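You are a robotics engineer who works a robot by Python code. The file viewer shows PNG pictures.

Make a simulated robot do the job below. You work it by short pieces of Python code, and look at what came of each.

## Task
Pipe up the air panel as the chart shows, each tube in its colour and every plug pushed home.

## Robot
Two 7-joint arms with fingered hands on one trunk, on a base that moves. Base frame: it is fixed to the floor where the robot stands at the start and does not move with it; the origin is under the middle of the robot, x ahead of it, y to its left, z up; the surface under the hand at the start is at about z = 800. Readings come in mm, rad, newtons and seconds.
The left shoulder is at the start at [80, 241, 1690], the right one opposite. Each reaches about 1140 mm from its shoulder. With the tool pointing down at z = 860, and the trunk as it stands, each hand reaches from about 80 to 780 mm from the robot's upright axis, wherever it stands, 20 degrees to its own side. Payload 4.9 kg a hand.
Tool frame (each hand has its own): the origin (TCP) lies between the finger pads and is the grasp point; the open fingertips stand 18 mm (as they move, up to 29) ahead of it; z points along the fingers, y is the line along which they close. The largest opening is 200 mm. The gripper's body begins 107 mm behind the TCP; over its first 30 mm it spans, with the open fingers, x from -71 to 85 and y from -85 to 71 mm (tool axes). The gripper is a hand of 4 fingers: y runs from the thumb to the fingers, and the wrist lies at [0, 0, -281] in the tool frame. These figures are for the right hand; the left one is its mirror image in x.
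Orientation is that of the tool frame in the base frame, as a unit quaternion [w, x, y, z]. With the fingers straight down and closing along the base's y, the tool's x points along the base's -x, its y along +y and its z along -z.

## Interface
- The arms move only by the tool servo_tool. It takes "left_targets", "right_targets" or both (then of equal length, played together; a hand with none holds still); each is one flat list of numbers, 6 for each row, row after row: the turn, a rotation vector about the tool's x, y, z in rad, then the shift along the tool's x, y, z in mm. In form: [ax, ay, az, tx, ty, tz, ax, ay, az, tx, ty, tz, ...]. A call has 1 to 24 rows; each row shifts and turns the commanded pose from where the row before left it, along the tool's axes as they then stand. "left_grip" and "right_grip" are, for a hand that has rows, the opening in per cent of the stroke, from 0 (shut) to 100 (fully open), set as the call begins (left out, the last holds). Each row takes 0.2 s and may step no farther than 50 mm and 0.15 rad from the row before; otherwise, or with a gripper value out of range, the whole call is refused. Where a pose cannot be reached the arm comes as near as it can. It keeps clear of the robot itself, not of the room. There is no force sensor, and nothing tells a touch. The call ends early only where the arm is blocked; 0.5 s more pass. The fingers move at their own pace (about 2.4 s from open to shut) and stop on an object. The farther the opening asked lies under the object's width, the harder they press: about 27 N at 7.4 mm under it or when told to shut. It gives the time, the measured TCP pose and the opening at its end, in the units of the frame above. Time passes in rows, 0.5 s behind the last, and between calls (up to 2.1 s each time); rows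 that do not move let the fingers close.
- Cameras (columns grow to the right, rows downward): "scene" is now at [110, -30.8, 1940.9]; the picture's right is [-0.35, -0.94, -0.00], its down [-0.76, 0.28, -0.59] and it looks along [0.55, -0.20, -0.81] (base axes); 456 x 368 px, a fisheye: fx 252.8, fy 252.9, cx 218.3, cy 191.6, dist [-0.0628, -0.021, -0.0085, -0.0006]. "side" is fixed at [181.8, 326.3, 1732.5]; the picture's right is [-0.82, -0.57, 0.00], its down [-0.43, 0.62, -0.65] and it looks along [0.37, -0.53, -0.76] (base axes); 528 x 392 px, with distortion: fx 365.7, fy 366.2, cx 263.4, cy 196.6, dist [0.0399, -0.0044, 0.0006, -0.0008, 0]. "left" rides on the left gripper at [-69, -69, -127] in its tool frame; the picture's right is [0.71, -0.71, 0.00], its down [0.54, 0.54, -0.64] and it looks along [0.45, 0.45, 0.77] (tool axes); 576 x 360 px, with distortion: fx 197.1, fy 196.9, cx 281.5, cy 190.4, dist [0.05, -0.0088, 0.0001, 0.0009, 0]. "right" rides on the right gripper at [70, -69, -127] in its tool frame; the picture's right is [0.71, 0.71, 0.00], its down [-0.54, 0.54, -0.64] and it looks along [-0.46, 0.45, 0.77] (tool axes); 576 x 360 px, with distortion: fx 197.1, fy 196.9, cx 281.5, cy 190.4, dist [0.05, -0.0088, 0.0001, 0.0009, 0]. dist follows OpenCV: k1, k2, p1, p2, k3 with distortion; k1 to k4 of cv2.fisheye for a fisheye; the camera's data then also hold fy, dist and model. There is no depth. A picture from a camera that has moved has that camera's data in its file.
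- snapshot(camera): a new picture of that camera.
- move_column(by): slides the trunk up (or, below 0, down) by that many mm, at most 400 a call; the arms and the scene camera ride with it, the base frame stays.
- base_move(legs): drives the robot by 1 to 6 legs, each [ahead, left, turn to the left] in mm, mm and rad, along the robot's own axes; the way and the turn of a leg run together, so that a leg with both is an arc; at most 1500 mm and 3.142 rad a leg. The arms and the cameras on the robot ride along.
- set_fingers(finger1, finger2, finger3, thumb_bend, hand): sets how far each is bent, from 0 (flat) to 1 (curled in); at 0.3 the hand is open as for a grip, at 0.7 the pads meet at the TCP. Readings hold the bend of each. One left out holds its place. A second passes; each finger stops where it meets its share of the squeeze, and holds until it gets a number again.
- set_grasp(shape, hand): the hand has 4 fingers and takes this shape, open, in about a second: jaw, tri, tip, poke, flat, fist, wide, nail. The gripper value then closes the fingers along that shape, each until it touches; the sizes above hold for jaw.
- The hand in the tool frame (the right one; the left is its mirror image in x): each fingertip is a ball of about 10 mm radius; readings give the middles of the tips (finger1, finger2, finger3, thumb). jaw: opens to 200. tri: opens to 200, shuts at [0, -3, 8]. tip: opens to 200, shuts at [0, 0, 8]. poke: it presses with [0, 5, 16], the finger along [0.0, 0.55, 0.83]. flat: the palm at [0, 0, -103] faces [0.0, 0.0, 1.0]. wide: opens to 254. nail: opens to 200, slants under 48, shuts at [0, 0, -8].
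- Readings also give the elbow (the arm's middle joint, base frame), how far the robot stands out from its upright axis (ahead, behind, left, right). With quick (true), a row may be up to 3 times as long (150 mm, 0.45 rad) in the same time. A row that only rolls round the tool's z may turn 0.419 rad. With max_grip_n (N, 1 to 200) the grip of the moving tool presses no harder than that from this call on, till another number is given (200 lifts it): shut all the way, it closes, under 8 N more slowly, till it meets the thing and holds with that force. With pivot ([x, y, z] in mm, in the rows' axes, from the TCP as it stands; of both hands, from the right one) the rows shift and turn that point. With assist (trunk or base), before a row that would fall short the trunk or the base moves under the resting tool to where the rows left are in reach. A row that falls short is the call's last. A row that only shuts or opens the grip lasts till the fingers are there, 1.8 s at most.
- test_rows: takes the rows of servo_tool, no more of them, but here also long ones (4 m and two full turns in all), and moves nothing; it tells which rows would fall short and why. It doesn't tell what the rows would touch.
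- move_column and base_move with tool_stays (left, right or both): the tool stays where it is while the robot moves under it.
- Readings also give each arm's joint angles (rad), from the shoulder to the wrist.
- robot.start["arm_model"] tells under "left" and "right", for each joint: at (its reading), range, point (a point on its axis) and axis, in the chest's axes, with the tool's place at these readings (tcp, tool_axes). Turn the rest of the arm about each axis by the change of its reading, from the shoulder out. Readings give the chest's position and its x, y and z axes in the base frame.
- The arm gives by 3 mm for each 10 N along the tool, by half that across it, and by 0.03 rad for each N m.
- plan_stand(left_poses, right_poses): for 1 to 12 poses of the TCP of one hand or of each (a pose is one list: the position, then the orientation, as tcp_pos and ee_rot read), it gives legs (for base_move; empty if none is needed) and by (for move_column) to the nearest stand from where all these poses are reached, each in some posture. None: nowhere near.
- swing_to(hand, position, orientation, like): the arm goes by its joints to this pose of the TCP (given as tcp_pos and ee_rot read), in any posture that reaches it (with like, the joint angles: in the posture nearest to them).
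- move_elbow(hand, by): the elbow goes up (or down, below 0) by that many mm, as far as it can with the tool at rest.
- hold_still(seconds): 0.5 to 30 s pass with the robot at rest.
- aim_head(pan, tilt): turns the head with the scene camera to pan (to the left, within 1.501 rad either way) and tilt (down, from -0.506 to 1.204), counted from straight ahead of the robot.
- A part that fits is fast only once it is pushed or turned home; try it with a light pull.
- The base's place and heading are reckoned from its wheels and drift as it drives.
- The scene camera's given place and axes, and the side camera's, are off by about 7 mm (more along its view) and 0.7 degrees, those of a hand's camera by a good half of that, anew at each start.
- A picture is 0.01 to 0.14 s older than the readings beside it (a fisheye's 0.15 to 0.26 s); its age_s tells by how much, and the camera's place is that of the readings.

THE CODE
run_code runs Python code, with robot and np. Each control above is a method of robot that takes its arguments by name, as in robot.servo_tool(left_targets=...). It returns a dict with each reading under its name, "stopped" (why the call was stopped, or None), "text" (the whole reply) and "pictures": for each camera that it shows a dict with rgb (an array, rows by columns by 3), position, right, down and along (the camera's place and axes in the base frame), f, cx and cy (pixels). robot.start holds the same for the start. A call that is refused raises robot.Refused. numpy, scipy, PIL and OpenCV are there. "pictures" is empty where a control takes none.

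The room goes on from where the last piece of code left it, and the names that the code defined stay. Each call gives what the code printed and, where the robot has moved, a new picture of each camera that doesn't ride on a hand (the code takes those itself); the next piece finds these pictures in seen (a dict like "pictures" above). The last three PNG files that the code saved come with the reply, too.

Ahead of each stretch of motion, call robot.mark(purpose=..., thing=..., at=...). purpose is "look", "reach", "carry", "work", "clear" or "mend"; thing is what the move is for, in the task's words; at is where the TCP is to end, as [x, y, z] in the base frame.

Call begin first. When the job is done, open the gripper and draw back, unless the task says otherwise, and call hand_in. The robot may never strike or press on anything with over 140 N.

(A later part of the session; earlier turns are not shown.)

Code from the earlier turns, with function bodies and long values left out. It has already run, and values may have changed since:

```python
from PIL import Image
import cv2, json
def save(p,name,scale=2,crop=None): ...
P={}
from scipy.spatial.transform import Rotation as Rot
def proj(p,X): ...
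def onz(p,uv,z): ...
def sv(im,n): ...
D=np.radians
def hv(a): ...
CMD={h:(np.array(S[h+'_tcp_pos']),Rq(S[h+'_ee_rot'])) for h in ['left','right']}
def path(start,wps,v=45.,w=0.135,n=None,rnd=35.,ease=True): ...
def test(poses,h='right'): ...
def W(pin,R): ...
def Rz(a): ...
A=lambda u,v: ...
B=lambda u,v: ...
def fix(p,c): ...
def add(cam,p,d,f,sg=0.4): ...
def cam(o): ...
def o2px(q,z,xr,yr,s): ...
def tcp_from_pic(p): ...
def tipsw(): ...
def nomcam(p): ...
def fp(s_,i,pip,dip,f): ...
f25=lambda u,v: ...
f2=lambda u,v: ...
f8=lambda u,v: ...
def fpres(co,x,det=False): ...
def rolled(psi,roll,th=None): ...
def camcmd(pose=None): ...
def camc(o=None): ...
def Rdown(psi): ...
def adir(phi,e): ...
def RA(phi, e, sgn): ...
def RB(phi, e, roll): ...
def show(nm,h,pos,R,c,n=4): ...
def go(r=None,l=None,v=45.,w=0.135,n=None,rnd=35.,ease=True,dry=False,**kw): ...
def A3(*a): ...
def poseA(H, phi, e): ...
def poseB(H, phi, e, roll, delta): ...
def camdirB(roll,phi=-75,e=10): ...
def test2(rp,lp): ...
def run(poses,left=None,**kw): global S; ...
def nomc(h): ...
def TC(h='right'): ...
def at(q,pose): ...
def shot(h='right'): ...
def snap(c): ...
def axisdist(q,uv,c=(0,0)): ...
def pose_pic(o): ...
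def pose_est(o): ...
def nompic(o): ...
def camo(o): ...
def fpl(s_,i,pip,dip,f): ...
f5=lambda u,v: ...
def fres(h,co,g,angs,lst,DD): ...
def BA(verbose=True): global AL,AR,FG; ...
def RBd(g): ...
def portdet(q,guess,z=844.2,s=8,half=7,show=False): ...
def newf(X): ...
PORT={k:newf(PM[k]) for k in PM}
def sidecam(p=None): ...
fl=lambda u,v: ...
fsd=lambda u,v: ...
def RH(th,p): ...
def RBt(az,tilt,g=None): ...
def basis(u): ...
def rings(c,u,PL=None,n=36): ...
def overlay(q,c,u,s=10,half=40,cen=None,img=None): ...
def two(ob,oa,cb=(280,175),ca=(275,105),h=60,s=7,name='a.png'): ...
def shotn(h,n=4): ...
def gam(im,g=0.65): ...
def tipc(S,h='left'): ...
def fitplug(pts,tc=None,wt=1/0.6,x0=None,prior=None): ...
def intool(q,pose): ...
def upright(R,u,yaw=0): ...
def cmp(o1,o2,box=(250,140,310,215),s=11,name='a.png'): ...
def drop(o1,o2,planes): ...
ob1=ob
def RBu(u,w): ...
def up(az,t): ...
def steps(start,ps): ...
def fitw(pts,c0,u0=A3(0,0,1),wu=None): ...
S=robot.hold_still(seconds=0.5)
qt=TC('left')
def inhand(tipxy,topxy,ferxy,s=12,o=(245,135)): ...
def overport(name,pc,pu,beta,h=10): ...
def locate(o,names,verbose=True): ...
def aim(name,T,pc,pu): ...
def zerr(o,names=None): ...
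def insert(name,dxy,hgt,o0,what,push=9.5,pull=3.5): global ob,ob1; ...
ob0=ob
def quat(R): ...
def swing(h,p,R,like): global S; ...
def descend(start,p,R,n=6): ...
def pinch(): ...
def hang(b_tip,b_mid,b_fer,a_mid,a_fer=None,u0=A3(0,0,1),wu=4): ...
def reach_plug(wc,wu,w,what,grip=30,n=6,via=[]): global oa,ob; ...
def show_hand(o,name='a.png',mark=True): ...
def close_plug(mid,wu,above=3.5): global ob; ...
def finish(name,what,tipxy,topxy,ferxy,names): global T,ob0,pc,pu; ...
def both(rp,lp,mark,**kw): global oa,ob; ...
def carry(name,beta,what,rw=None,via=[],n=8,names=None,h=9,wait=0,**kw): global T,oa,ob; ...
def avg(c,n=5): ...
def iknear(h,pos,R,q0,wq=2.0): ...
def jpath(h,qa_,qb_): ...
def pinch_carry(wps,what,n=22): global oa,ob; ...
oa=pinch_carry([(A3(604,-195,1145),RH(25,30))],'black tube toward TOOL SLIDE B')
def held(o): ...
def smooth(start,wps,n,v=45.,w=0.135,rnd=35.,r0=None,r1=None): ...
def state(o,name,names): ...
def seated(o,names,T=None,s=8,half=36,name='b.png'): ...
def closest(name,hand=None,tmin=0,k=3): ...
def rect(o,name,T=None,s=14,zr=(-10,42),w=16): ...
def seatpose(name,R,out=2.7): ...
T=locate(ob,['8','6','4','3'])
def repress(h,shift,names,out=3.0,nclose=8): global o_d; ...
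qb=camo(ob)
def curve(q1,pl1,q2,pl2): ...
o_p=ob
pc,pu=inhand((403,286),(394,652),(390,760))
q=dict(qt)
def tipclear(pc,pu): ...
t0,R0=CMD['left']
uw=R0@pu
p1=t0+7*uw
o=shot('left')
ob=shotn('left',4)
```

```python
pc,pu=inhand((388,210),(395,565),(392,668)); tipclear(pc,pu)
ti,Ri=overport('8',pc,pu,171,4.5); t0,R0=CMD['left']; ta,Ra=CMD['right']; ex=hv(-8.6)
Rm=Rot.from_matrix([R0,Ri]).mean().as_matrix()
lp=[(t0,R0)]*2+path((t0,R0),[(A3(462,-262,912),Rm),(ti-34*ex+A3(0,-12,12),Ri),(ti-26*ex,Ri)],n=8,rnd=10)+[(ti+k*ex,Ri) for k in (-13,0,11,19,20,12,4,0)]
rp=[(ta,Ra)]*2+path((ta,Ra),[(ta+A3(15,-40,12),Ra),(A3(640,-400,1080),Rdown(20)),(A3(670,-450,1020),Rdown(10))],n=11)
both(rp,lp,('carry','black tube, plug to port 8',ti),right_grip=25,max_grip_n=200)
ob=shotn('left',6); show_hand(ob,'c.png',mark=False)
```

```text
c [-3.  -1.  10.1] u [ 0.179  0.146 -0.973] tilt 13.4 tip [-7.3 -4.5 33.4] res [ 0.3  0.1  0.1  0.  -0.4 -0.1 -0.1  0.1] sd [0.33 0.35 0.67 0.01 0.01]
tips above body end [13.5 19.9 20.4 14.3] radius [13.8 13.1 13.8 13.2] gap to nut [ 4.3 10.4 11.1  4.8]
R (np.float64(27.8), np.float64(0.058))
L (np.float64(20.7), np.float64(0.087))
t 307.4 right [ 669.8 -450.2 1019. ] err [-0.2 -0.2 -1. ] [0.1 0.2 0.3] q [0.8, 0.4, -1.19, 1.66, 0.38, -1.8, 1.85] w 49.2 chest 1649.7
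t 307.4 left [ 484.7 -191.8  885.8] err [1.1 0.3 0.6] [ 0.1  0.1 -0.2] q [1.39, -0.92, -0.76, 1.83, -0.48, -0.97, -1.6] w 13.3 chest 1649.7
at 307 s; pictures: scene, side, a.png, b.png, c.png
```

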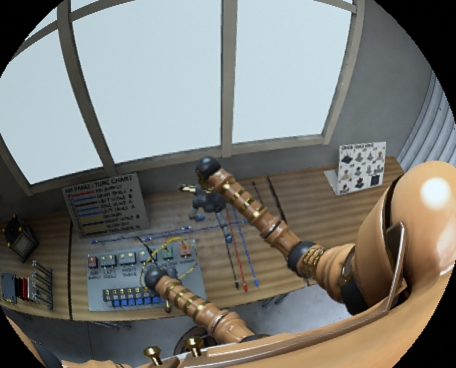

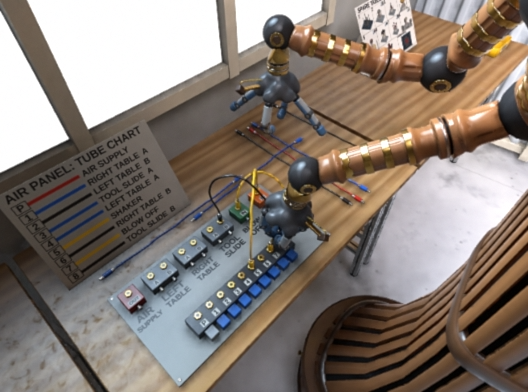

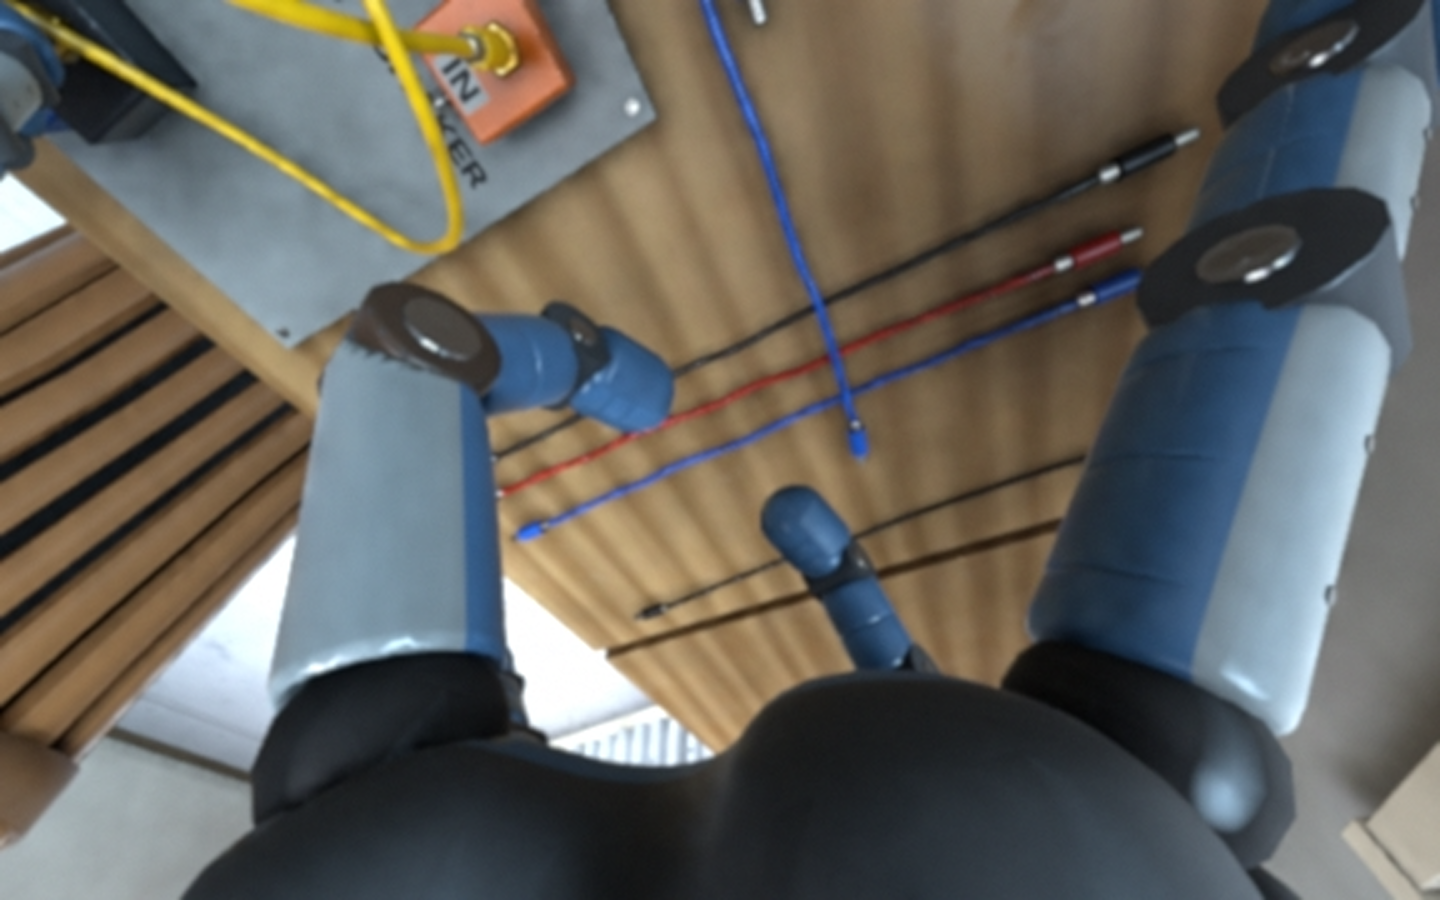

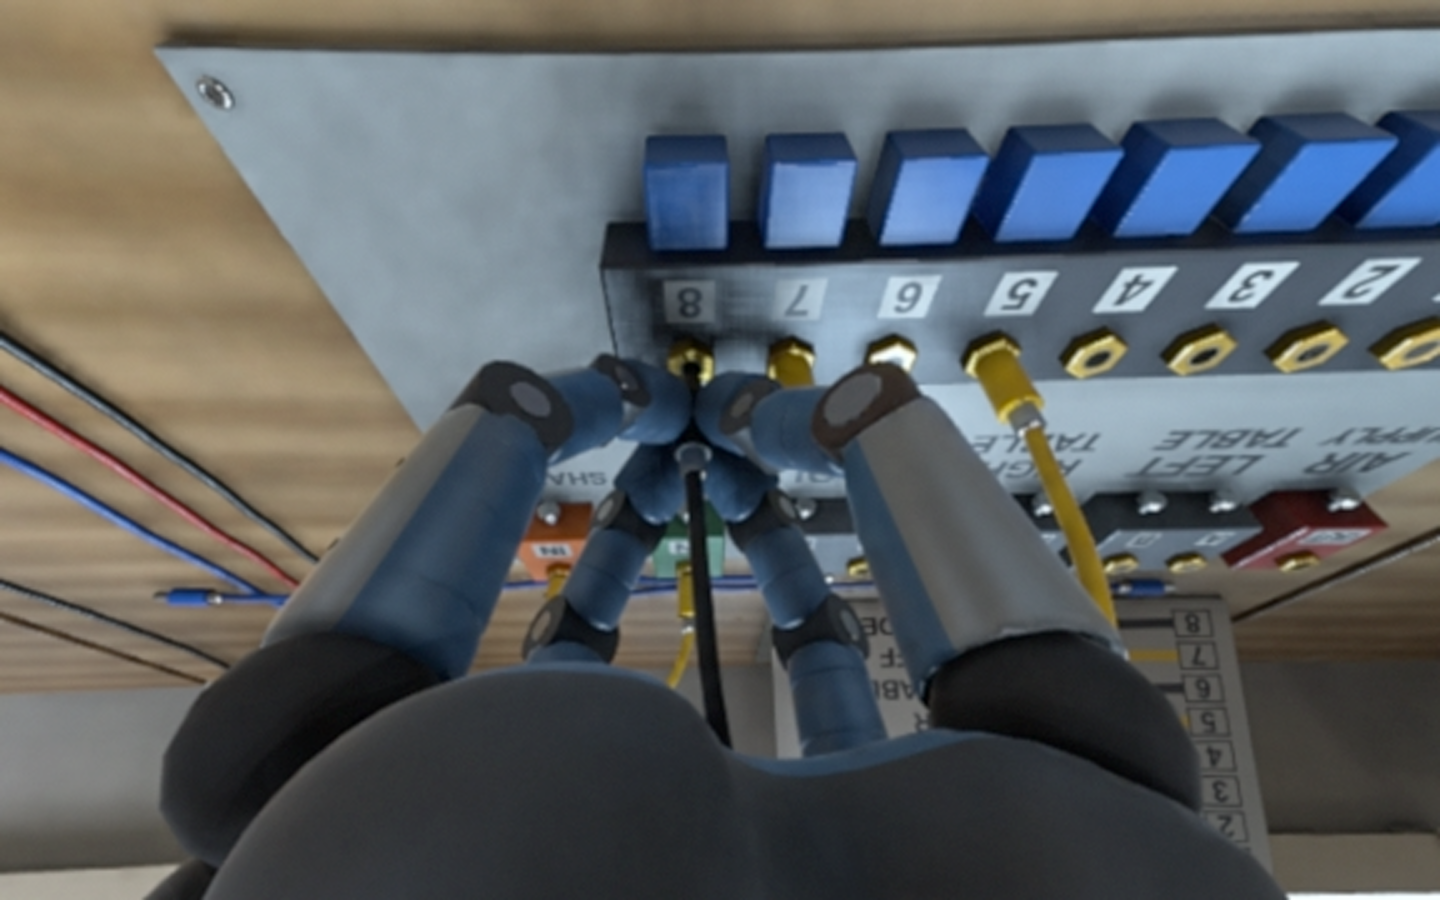

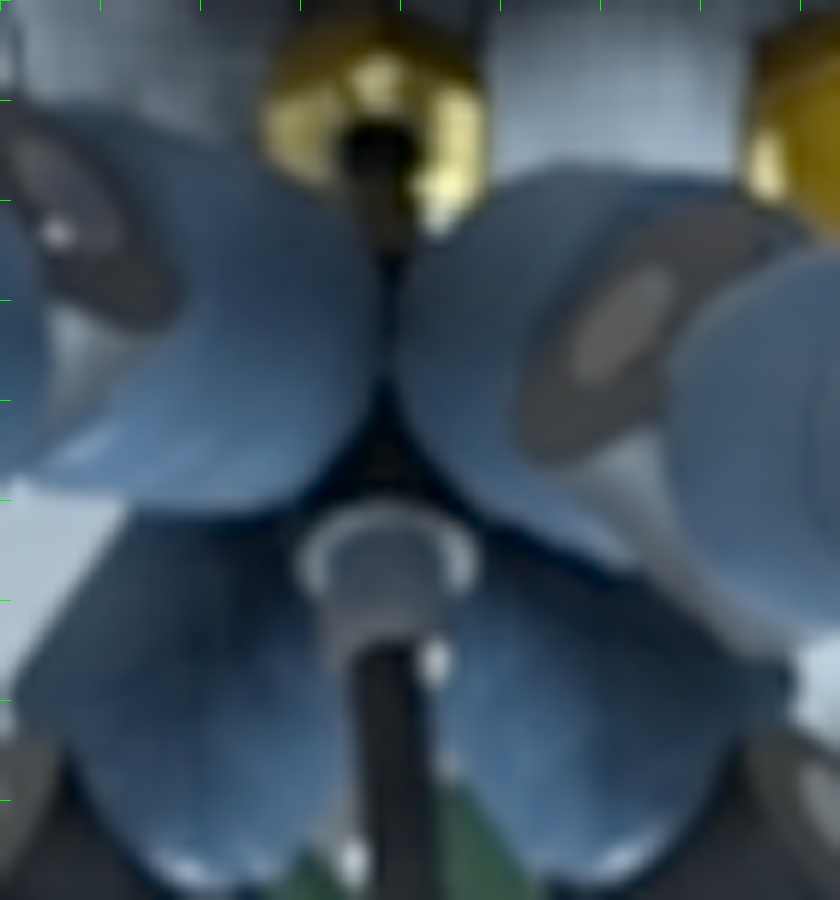

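```python
oa=shotn('right',5); qa=camo(oa); o_=(0,0); s=10
im=cv2.resize(gam(oa['p']['rgb'][0:75,0:110]),None,fx=s,fy=s,interpolation=cv2.INTER_CUBIC)
for n_ in ['8','7']:
    for z in (0,17,35,43):
        p=((proj(qa,PORT[n_]+A3(0,0,z))+.5)*s).round().astype(int); cv2.circle(im,(int(p[0]),int(p[1])),4,(255,0,255),-1); cv2.putText(im,f'{n_}+{z}',(int(p[0])+6,int(p[1])),0,.5,(255,0,255))
Image.fromarray(im).save('a.png')
avg('side'); save(P['side'],'b.png',8,(200,150,320,280))
for z in (860,870,880): print(z,[onz(qa,f25(*p),z).round(0) for p in [(70,50),(130,77),(200,115),(300,178)]])
```

```text
860 [array([ 497., -213.,  860.]), array([ 508., -230.,  860.]), array([ 518., -253.,  860.]), array([ 530., -291.,  860.])]
870 [array([ 505., -218.,  870.]), array([ 515., -235.,  870.]), array([ 525., -257.,  870.]), array([ 536., -293.,  870.])]
880 [array([ 513., -223.,  880.]), array([ 522., -240.,  880.]), array([ 532., -261.,  880.]), array([ 543., -296.,  880.])]
at 307 s; pictures: a.png, b.png
```

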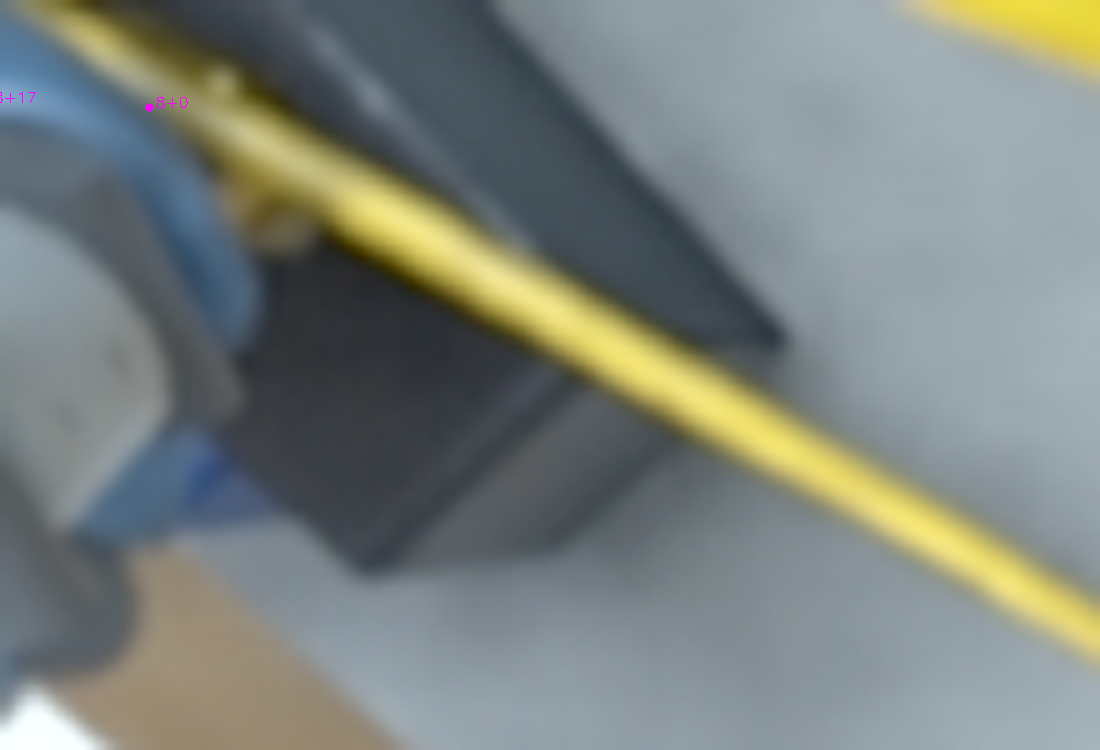

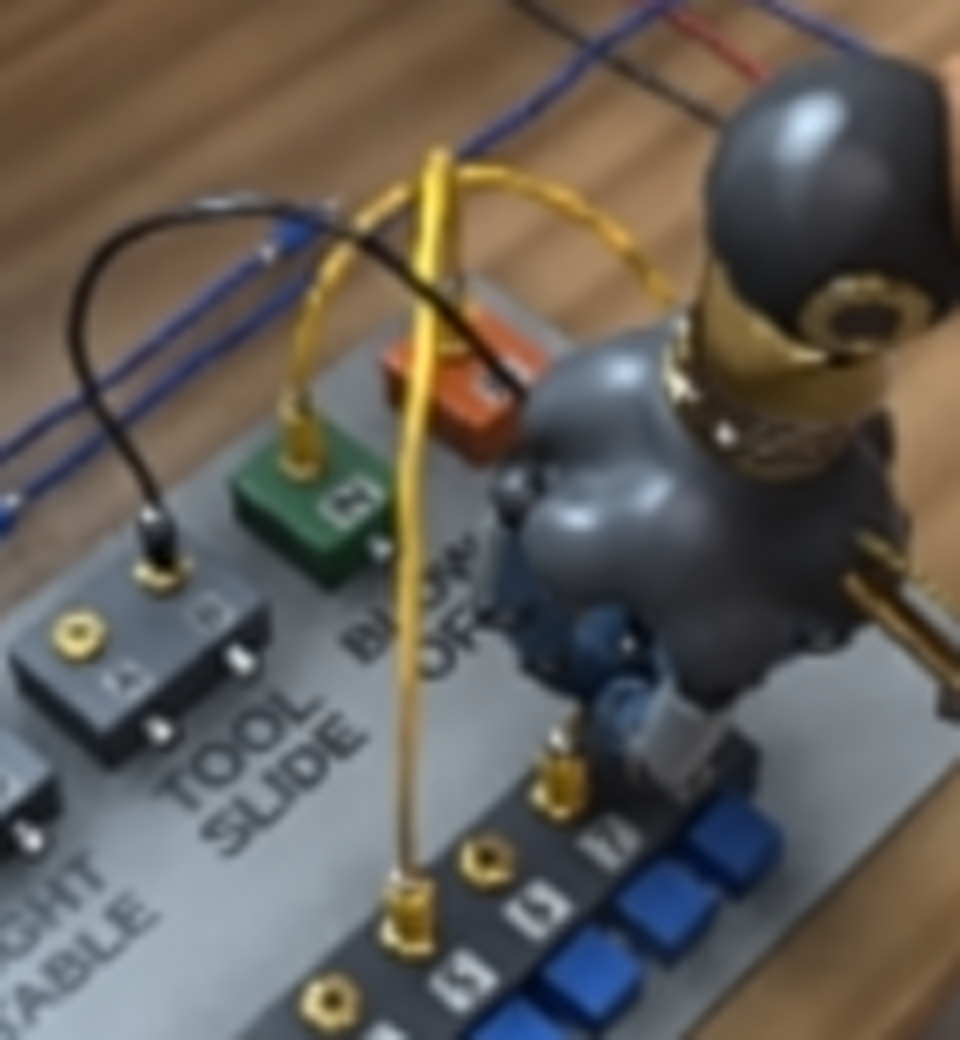

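```python
def insert(name,dxy,hgt,o0,what,push=11,back=1.0):
    global ob,ob1
    t0,R0=CMD['left']; b=t0+dxy; z=lambda d:(b-A3(0,0,d),R0); e0=zerr(o0)
    robot.mark(purpose='work',thing=what,at=(b-A3(0,0,hgt)).round().tolist())
    d1=hgt-6; d0=max(hgt-14.5,0.5); n1=max(1,int(np.ceil(d0/8)))
    run(None,[z(d0*(k+1)/n1) for k in range(n1)]+[z(d0+(d1-d0)*k/3) for k in (1,2,3)])
    ob1=shot('left'); e1=zerr(ob1)-e0; print('entry lag',e1.round(1))
    if e1[2]>4.0: print('NOT ENTERED'); return False
    run(None,[z(d1+(hgt+push-d1)*k/4) for k in (1,2,3,4)]+[z(hgt+push)]*2+[z(hgt+5),z(hgt+back)])
    ob=shotn('left',3); e2=zerr(ob)-e0; print('rest lag',e2.round(1),S['left_fingertips']); return True
def finish(name,what,tipxy,topxy,ferxy,names,own=True):
    global pc,pu,T,ob0
    T=locate(ob,names+([name] if own else []),False)
    pc,pu=inhand(tipxy,topxy,ferxy); dxy,hgt=aim(name,T,pc,pu); ob0=ob
    ok=insert(name,dxy,hgt,ob0,what)
    Image.fromarray(np.hstack([cv2.resize(gam(o['p']['rgb'][135:210,250:310]),None,fx=9,fy=9,interpolation=cv2.INTER_CUBIC) for o in (ob0,ob1,ob)])).save('a.png')
    T2=locate(ob,names,False); print('body end above port',((T2[0]+T2[1]@pc-PORT[name])-[0,0,13]).round(1),'cam lag',((T2[0]-ob['cmd'][0])-(T[0]-ob0['cmd'][0])).round(1))
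finish('8','black plug into port 8',(384,210),(388,562),(388,666),['4','3','2'],own=False)
```

```text
corr [-0.1  -0.23 -0.77 -0.31  0.05 -0.18] true-cmd [ 0.62 -0.07 -0.96] res [ 0.2 -0.3 -0.1 -0.2 -0.2  0.3]
c [-3.3 -0.8 10. ] u [ 0.175  0.142 -0.974] tilt 13.0 tip [-7.5 -4.2 33.4] res [-0.  -0.  -0.  -0.  -0.2  0.1  0.2 -0.2] sd [0.33 0.35 0.68 0.01 0.01]
tip off [ 0.5 -0.4  6.5] axis [-0.004  0.     1.   ] body end above port 16.5
t 308.6 left [ 484.6 -192.9  875.1] err [ 1.4 -1.2  0.5] [ 0.1  0.3 -0.3] q [1.39, -0.91, -0.76, 1.8, -0.48, -0.96, -1.59] w 13.2 chest 1650.2
entry lag [ 0.2 -0.6  0.8]
t 310.5 left [ 484.  -190.7  868.1] err [0.8 1.  0.5] [ 0.1  0.3 -0.3] q [1.39, -0.9, -0.75, 1.78, -0.47, -0.95, -1.59] w 13.8 chest 1650.8
rest lag [-1.1  1.   0.1] [[-15.5, 2.5, 6.7], [0.3, 12.8, 5.6], [10.5, 0.0, 5.1], [-0.2, -12.9, 6.4]]

corr [ 0.29 -0.7  -0.29 -0.02 -0.02 -0.18] true-cmd [ 0.31  0.14 -0.44] res [-0.1 -0.2 -0.4 -0.   0.2  0.2]
body end above port [-0.4  0.2 -0.5] cam lag [-0.3  0.2  0.5]
at 311 s; pictures: scene, side, a.png
```

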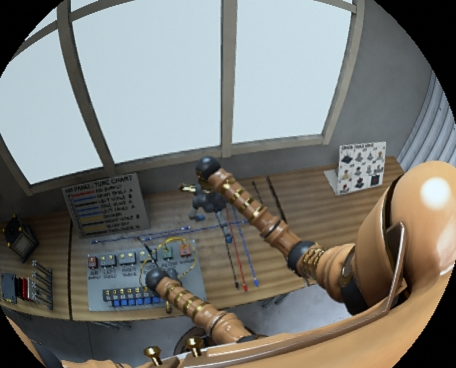

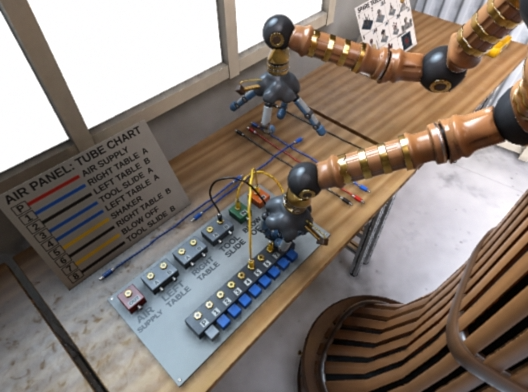

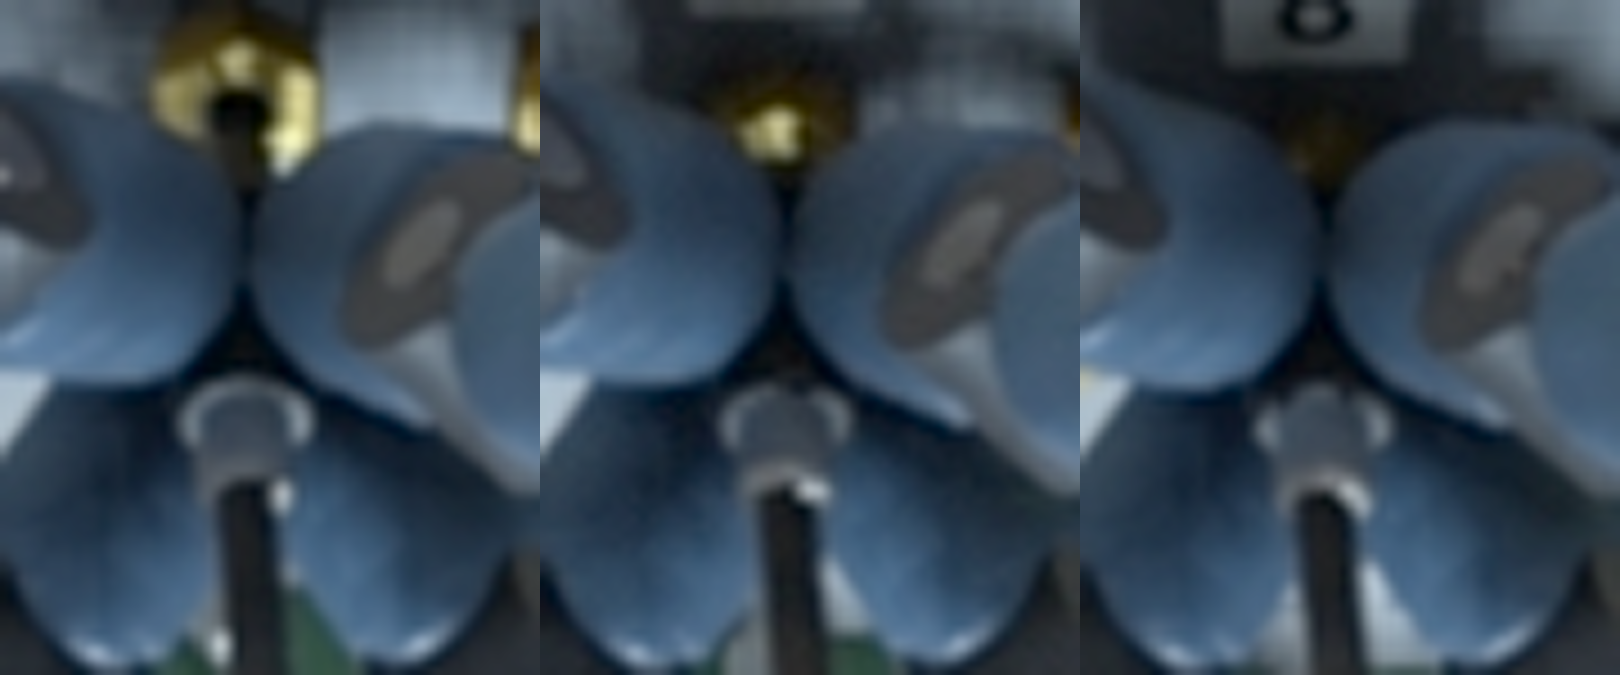

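```python
t0,R0=CMD['left']
lp=[(t0,R0)]*2+path((t0,R0),[(t0+A3(-8,1,28),R0),(A3(425,-183,915),R0),(A3(410,-140,925),R0)],n=6,rnd=15)
robot.mark(purpose='clear',thing='black plug in port 8',at=[410,-140,925])
run(None,lp,left_grip=30)
ob=shotn('left',6); save(dict(rgb=gam(ob['p']['rgb'],.8)),'b.png',2.5)
T3=locate(ob,['6','4','3','2'])
Image.fromarray(np.hstack([rect(ob,n_,T3,12,(-16,50),15) for n_ in ['8','7','5','TB']])).save('a.png')
```

```text
t 313.2 left [ 410.9 -140.8  924.6] err [ 0.9 -0.8 -0.4] [ 0.   0.1 -0.3] q [1.37, -1.04, -0.57, 2.07, -0.32, -1.02, -1.87] w 59.8 chest 1650.7
6 [ 0.2 -0.6] 77; 4 [ 0.4 -0.5] 61; 3 [ 7.  -6.9] 2; 2 [-0.8  7. ] 1; 
corr [-0.11  0.49 -0.08  0.05  0.04  0.12] true-cmd [ 0.29 -0.24 -1.32] res [ 0.2  0.   0.  -0.1]
at 313 s; pictures: scene, side, b.png, a.png
```

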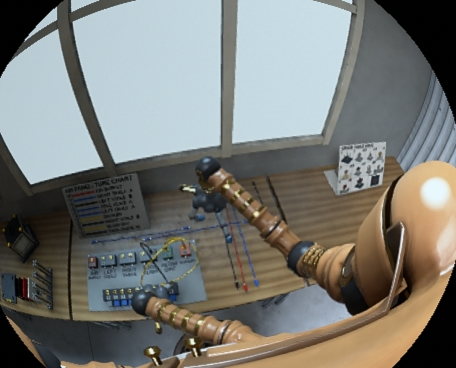

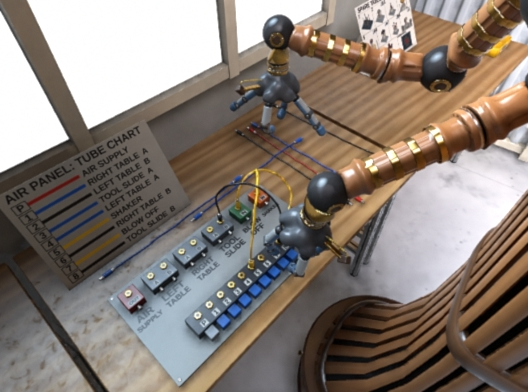

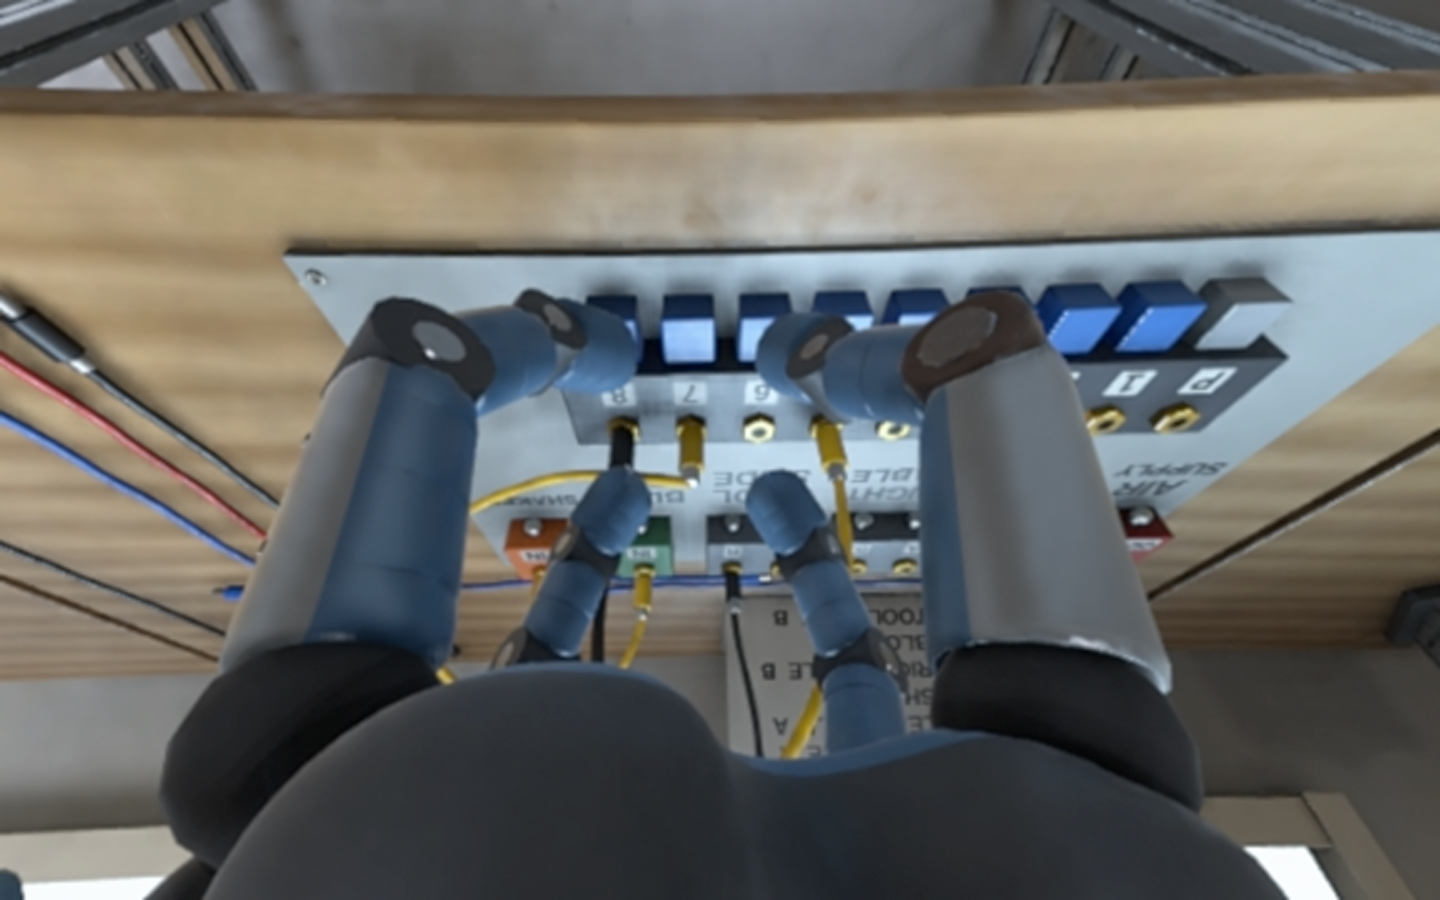

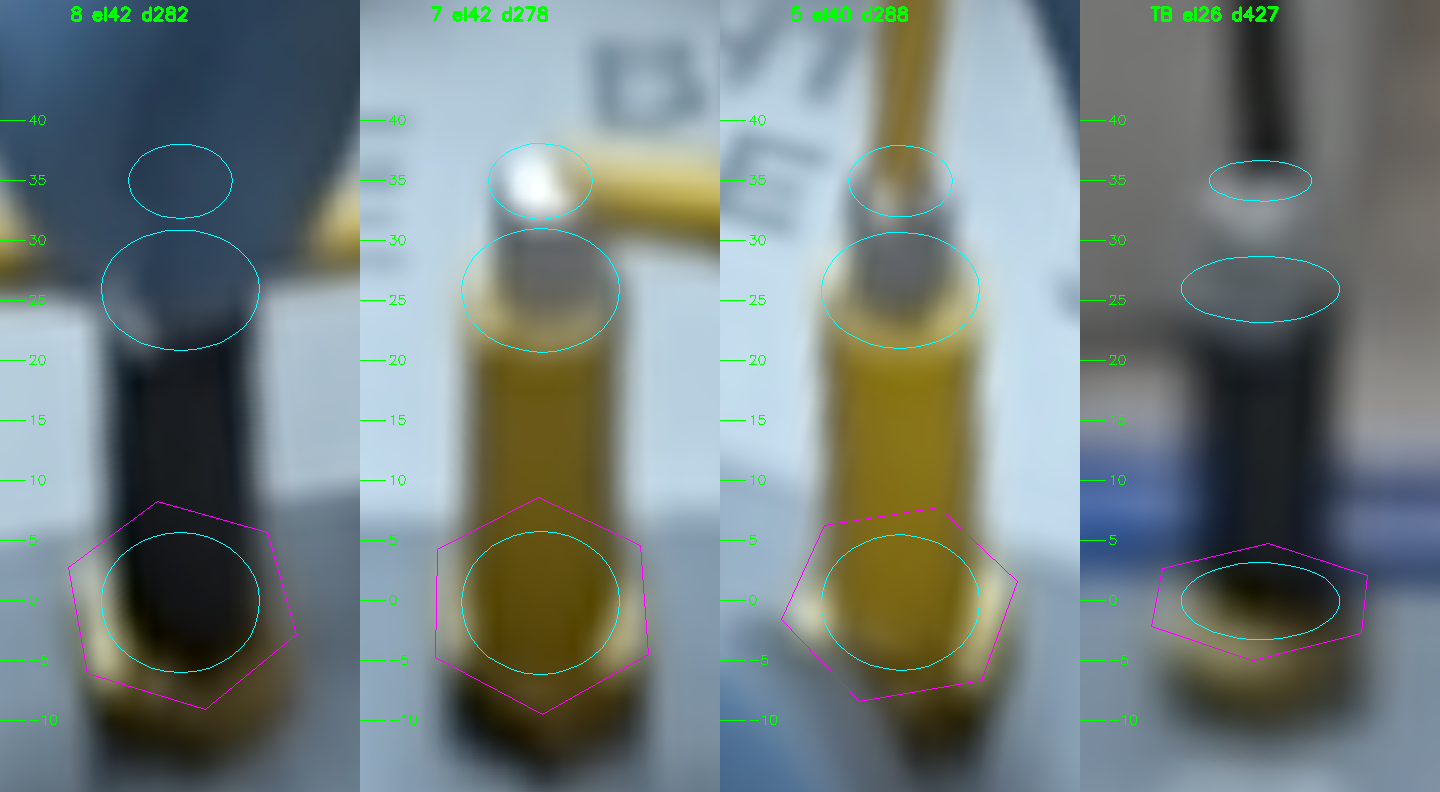

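```python
import inspect
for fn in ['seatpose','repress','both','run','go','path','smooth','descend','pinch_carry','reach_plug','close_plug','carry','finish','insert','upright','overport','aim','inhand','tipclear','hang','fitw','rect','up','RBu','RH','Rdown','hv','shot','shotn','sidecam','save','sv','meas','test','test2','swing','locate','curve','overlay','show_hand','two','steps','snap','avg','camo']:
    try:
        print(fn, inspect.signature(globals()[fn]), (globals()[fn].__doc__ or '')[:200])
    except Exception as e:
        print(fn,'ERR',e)
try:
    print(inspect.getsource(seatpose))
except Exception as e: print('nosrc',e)
a=robot.snapshot(camera='scene'); b=robot.snapshot(camera='side')
from PIL import Image
Image.fromarray(a['pictures']['scene']['rgb']).resize((456*2,368*2),Image.LANCZOS).save('a.png')
Image.fromarray(b['pictures']['side']['rgb']).resize((528*2,392*2),Image.LANCZOS).save('b.png')
print(a['text'][:1500])
```

```text
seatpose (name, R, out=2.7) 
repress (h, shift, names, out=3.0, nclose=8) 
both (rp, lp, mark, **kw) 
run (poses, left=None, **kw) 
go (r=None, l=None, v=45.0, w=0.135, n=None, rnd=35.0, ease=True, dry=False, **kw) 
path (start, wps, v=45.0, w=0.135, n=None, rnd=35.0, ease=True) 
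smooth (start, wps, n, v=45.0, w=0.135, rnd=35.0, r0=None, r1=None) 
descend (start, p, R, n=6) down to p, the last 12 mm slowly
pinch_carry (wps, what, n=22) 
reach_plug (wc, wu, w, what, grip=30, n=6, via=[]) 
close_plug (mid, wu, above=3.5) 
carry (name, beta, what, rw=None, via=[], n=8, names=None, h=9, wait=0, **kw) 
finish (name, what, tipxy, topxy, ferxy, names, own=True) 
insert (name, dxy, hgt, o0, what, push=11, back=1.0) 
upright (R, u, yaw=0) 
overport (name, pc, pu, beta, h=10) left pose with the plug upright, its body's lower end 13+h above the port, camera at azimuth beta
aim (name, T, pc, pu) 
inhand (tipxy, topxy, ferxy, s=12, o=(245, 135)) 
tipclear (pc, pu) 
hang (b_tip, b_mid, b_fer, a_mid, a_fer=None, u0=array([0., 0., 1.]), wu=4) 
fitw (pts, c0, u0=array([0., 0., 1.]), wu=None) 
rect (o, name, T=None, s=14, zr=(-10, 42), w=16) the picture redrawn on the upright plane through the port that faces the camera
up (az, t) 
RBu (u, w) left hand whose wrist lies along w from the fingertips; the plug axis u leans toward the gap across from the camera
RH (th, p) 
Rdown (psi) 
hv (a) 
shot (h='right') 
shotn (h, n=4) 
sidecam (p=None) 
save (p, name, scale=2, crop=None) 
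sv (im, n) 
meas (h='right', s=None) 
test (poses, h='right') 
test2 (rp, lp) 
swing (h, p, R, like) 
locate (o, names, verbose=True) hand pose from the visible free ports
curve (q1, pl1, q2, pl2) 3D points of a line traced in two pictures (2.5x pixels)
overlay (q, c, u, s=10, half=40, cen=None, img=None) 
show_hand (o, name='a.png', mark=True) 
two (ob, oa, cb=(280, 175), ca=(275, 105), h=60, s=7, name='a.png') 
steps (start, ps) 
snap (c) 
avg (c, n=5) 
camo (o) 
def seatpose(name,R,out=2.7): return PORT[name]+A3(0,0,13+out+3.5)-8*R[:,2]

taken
at 313 s; pictures: a.png, b.png
```

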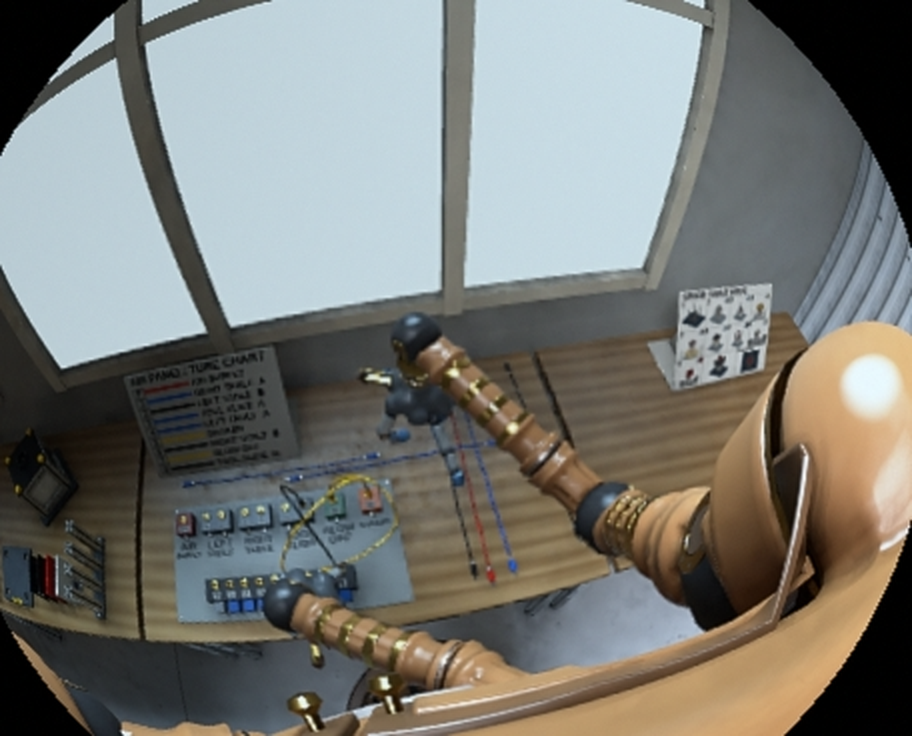

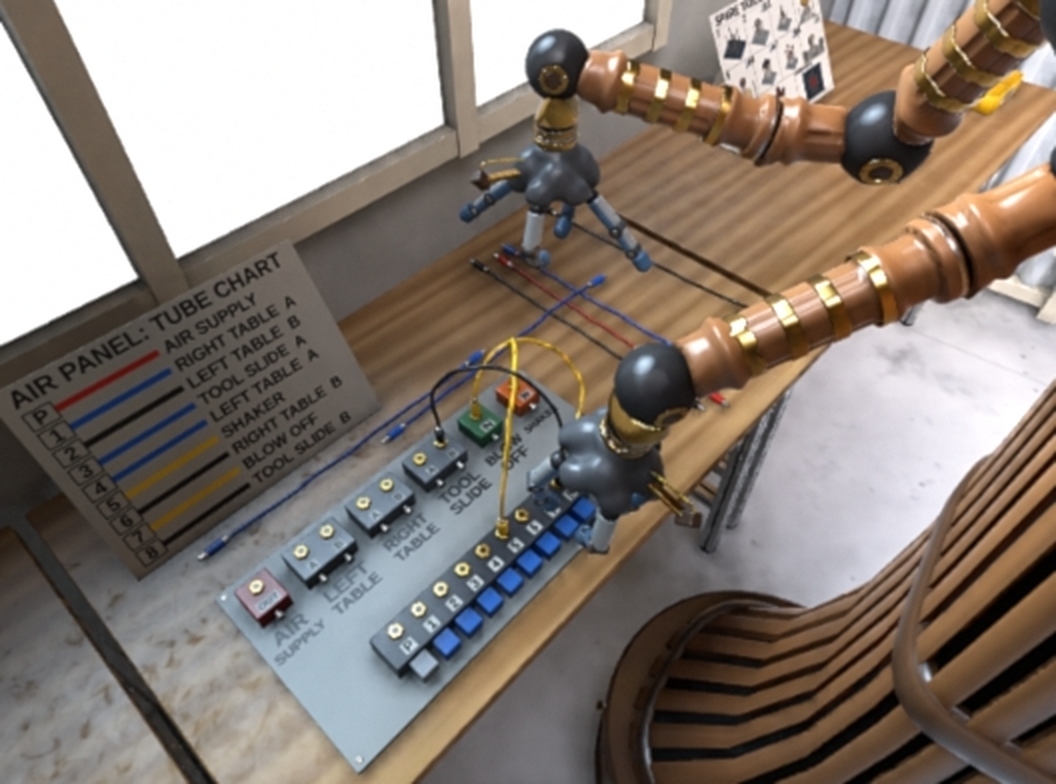

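```python
oa=shotn('right',4); ob=shotn('left',4)
save(dict(rgb=gam(oa['p']['rgb'],.85)),'a.png',2.5); save(dict(rgb=gam(ob['p']['rgb'],.8)),'b.png',2.5)
print(CMD['right'][0],CMD['left'][0]); print({k:v for k,v in S.items() if k not in('pictures','text')})
def Rtilt(psi,az,t):
    k=np.cross([0,0,1.],hv(az)); return Rot.from_rotvec(k*D(t)).as_matrix()@Rdown(psi)
R1=Rtilt(-10,305,27); print(R1.round(2), seatpose('SH',R1,3))
```

```text
[ 670. -450. 1020.] [ 410. -140.  925.]
{'stopped': None, 'time': 313.2, 'left_tcp_pos': [410.9, -140.8, 924.6], 'left_ee_rot': [0.042, 0.945, 0.306, 0.108], 'left_gripper_width': 59.8, 'left_shape': 'jaw', 'left_bend': [0.58, 0.58, 0.58, 0.58], 'left_fingertips': [[-40.0, -0.2, 8.2], [-0.6, 39.9, 7.7], [39.8, 0.2, 7.8], [-0.3, -39.9, 7.3]], 'left_joint angles': [1.374, -1.04, -0.572, 2.07, -0.321, -1.025, -1.869], 'left_elbow': [82.7, -390.5, 1395.9], 'right_tcp_pos': [671.0, -450.5, 1019.7], 'right_ee_rot': [-0.001, 0.996, 0.09, -0.002], 'right_gripper_width': 49.2, 'right_shape': 'nail', 'right_bend': [0.0, 0.64, 0.0, 0.55], 'right_fingertips': [[145.8, 0.1, -13.5], [-0.5, 36.2, -6.4], [-146.0, 0.2, -12.8], [-0.5, -34.8, -5.3]], 'right_joint angles': [0.796, 0.4, -1.185, 1.66, 0.382, -1.799, 1.845], 'right_elbow': [291.8, -614.3, 1246.3], "left joints allow a turn about the tool's z of": [0.0, -5.061], 'trunk travel left (down, up)': [-668.0, 172.0], 'robot x, y, heading': [47.4, -268.6, -0.005], 'stands out': [777.0, 300.0, 337.0, 432.0], 'chest position': [55.9, -267.7, 1650.7], 'chest axes': [[1.0, 0.0003, -0.0027], [-0.0003, 1.0, 0.0015], [0.0027, -0.0015, 1.0]], 'head pan, tilt': [-0.353, 0.939]}
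[[ 0.94 -0.22 -0.26]
 [-0.11 -0.92  0.37]
 [-0.32 -0.32 -0.89]] [ 646.57248261 -312.1091926   870.86007714]
at 313 s; pictures: a.png, b.png
```

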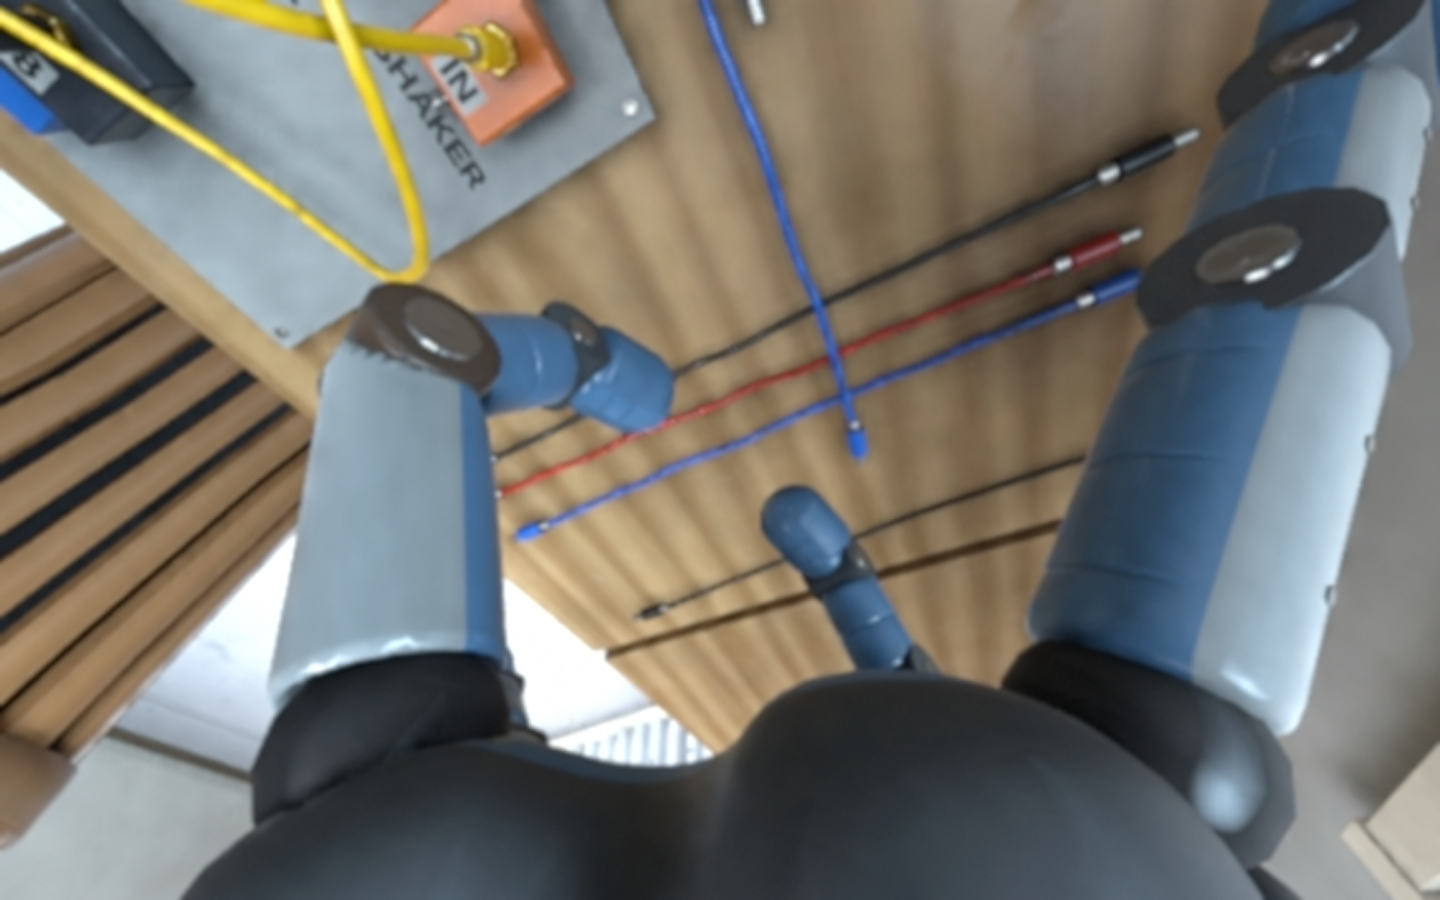

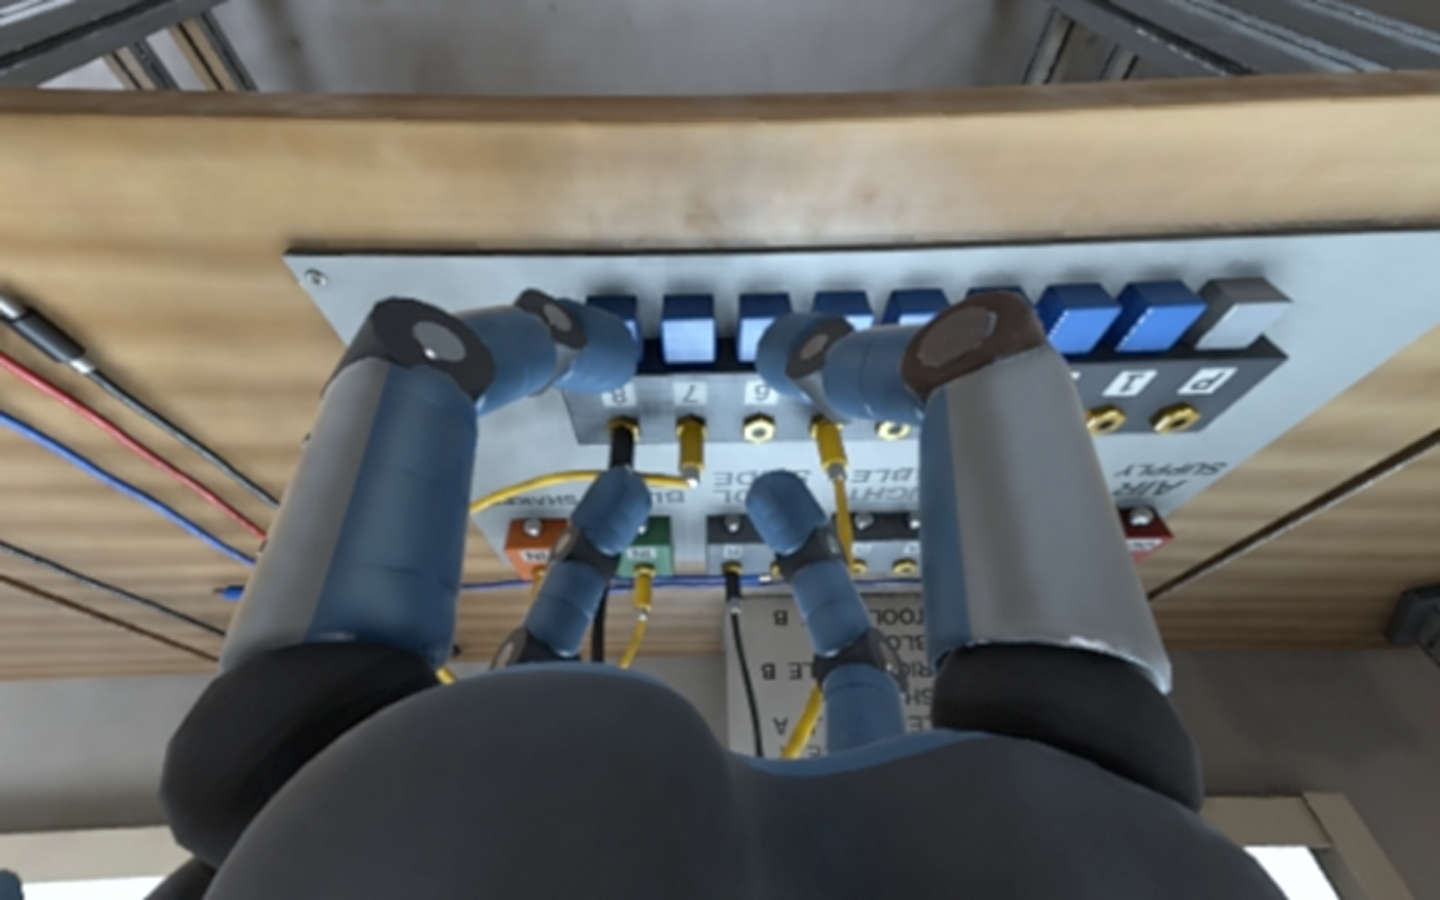

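```python
R1=Rtilt(-10,305,27); p1=seatpose('SH',R1,3)
rp=smooth(CMD['right'],[(p1-70*R1[:,2]+12*hv(305),R1),(p1-25*R1[:,2],R1),(p1,R1)],12,rnd=15)
print(steps(CMD['right'],rp)); r=test(rp,'right')
if 'every row' in r['text']:
    robot.mark(purpose='mend',thing='yellow plug in SHAKER',at=p1.round().tolist())
    S=robot.set_grasp(shape='jaw',hand='right')
    run(rp,None,right_grip=22)
    oa=shotn('right',3); save(dict(rgb=gam(oa['p']['rgb'],.85)),'a.png',2.5)
    print(S['right_fingertips'])
    q=camo(oa); q['rgb']=gam(oa['p']['rgb'],.8)
    sv(overlay(q,PORT['SH']+A3(0,0,16),A3(0,0,1),8,55),'b.png')
```

```text
(np.float64(32.7), np.float64(0.133))
every row is in reach
right fingertips at the last pose, as now bent (base frame): [[787.0, -333.0, 835.0], [640.0, -347.0, 865.0], [512.0, -301.0, 929.0], [655.0, -282.0, 887.0]]
t 317.2 right [ 647.  -311.6  872. ] err [0.4 0.5 1.1] [-0.   0.3  0.3] q [0.35, 0.46, -0.89, 1.01, 0.83, -1.45, 2.05] w 44.6 chest 1650.3
[[23.9, -0.1, 6.0], [0.3, 23.3, 6.0], [-23.0, -0.4, 4.7], [0.2, -32.2, 7.2]]
at 318 s; pictures: scene, side, a.png, b.png
```

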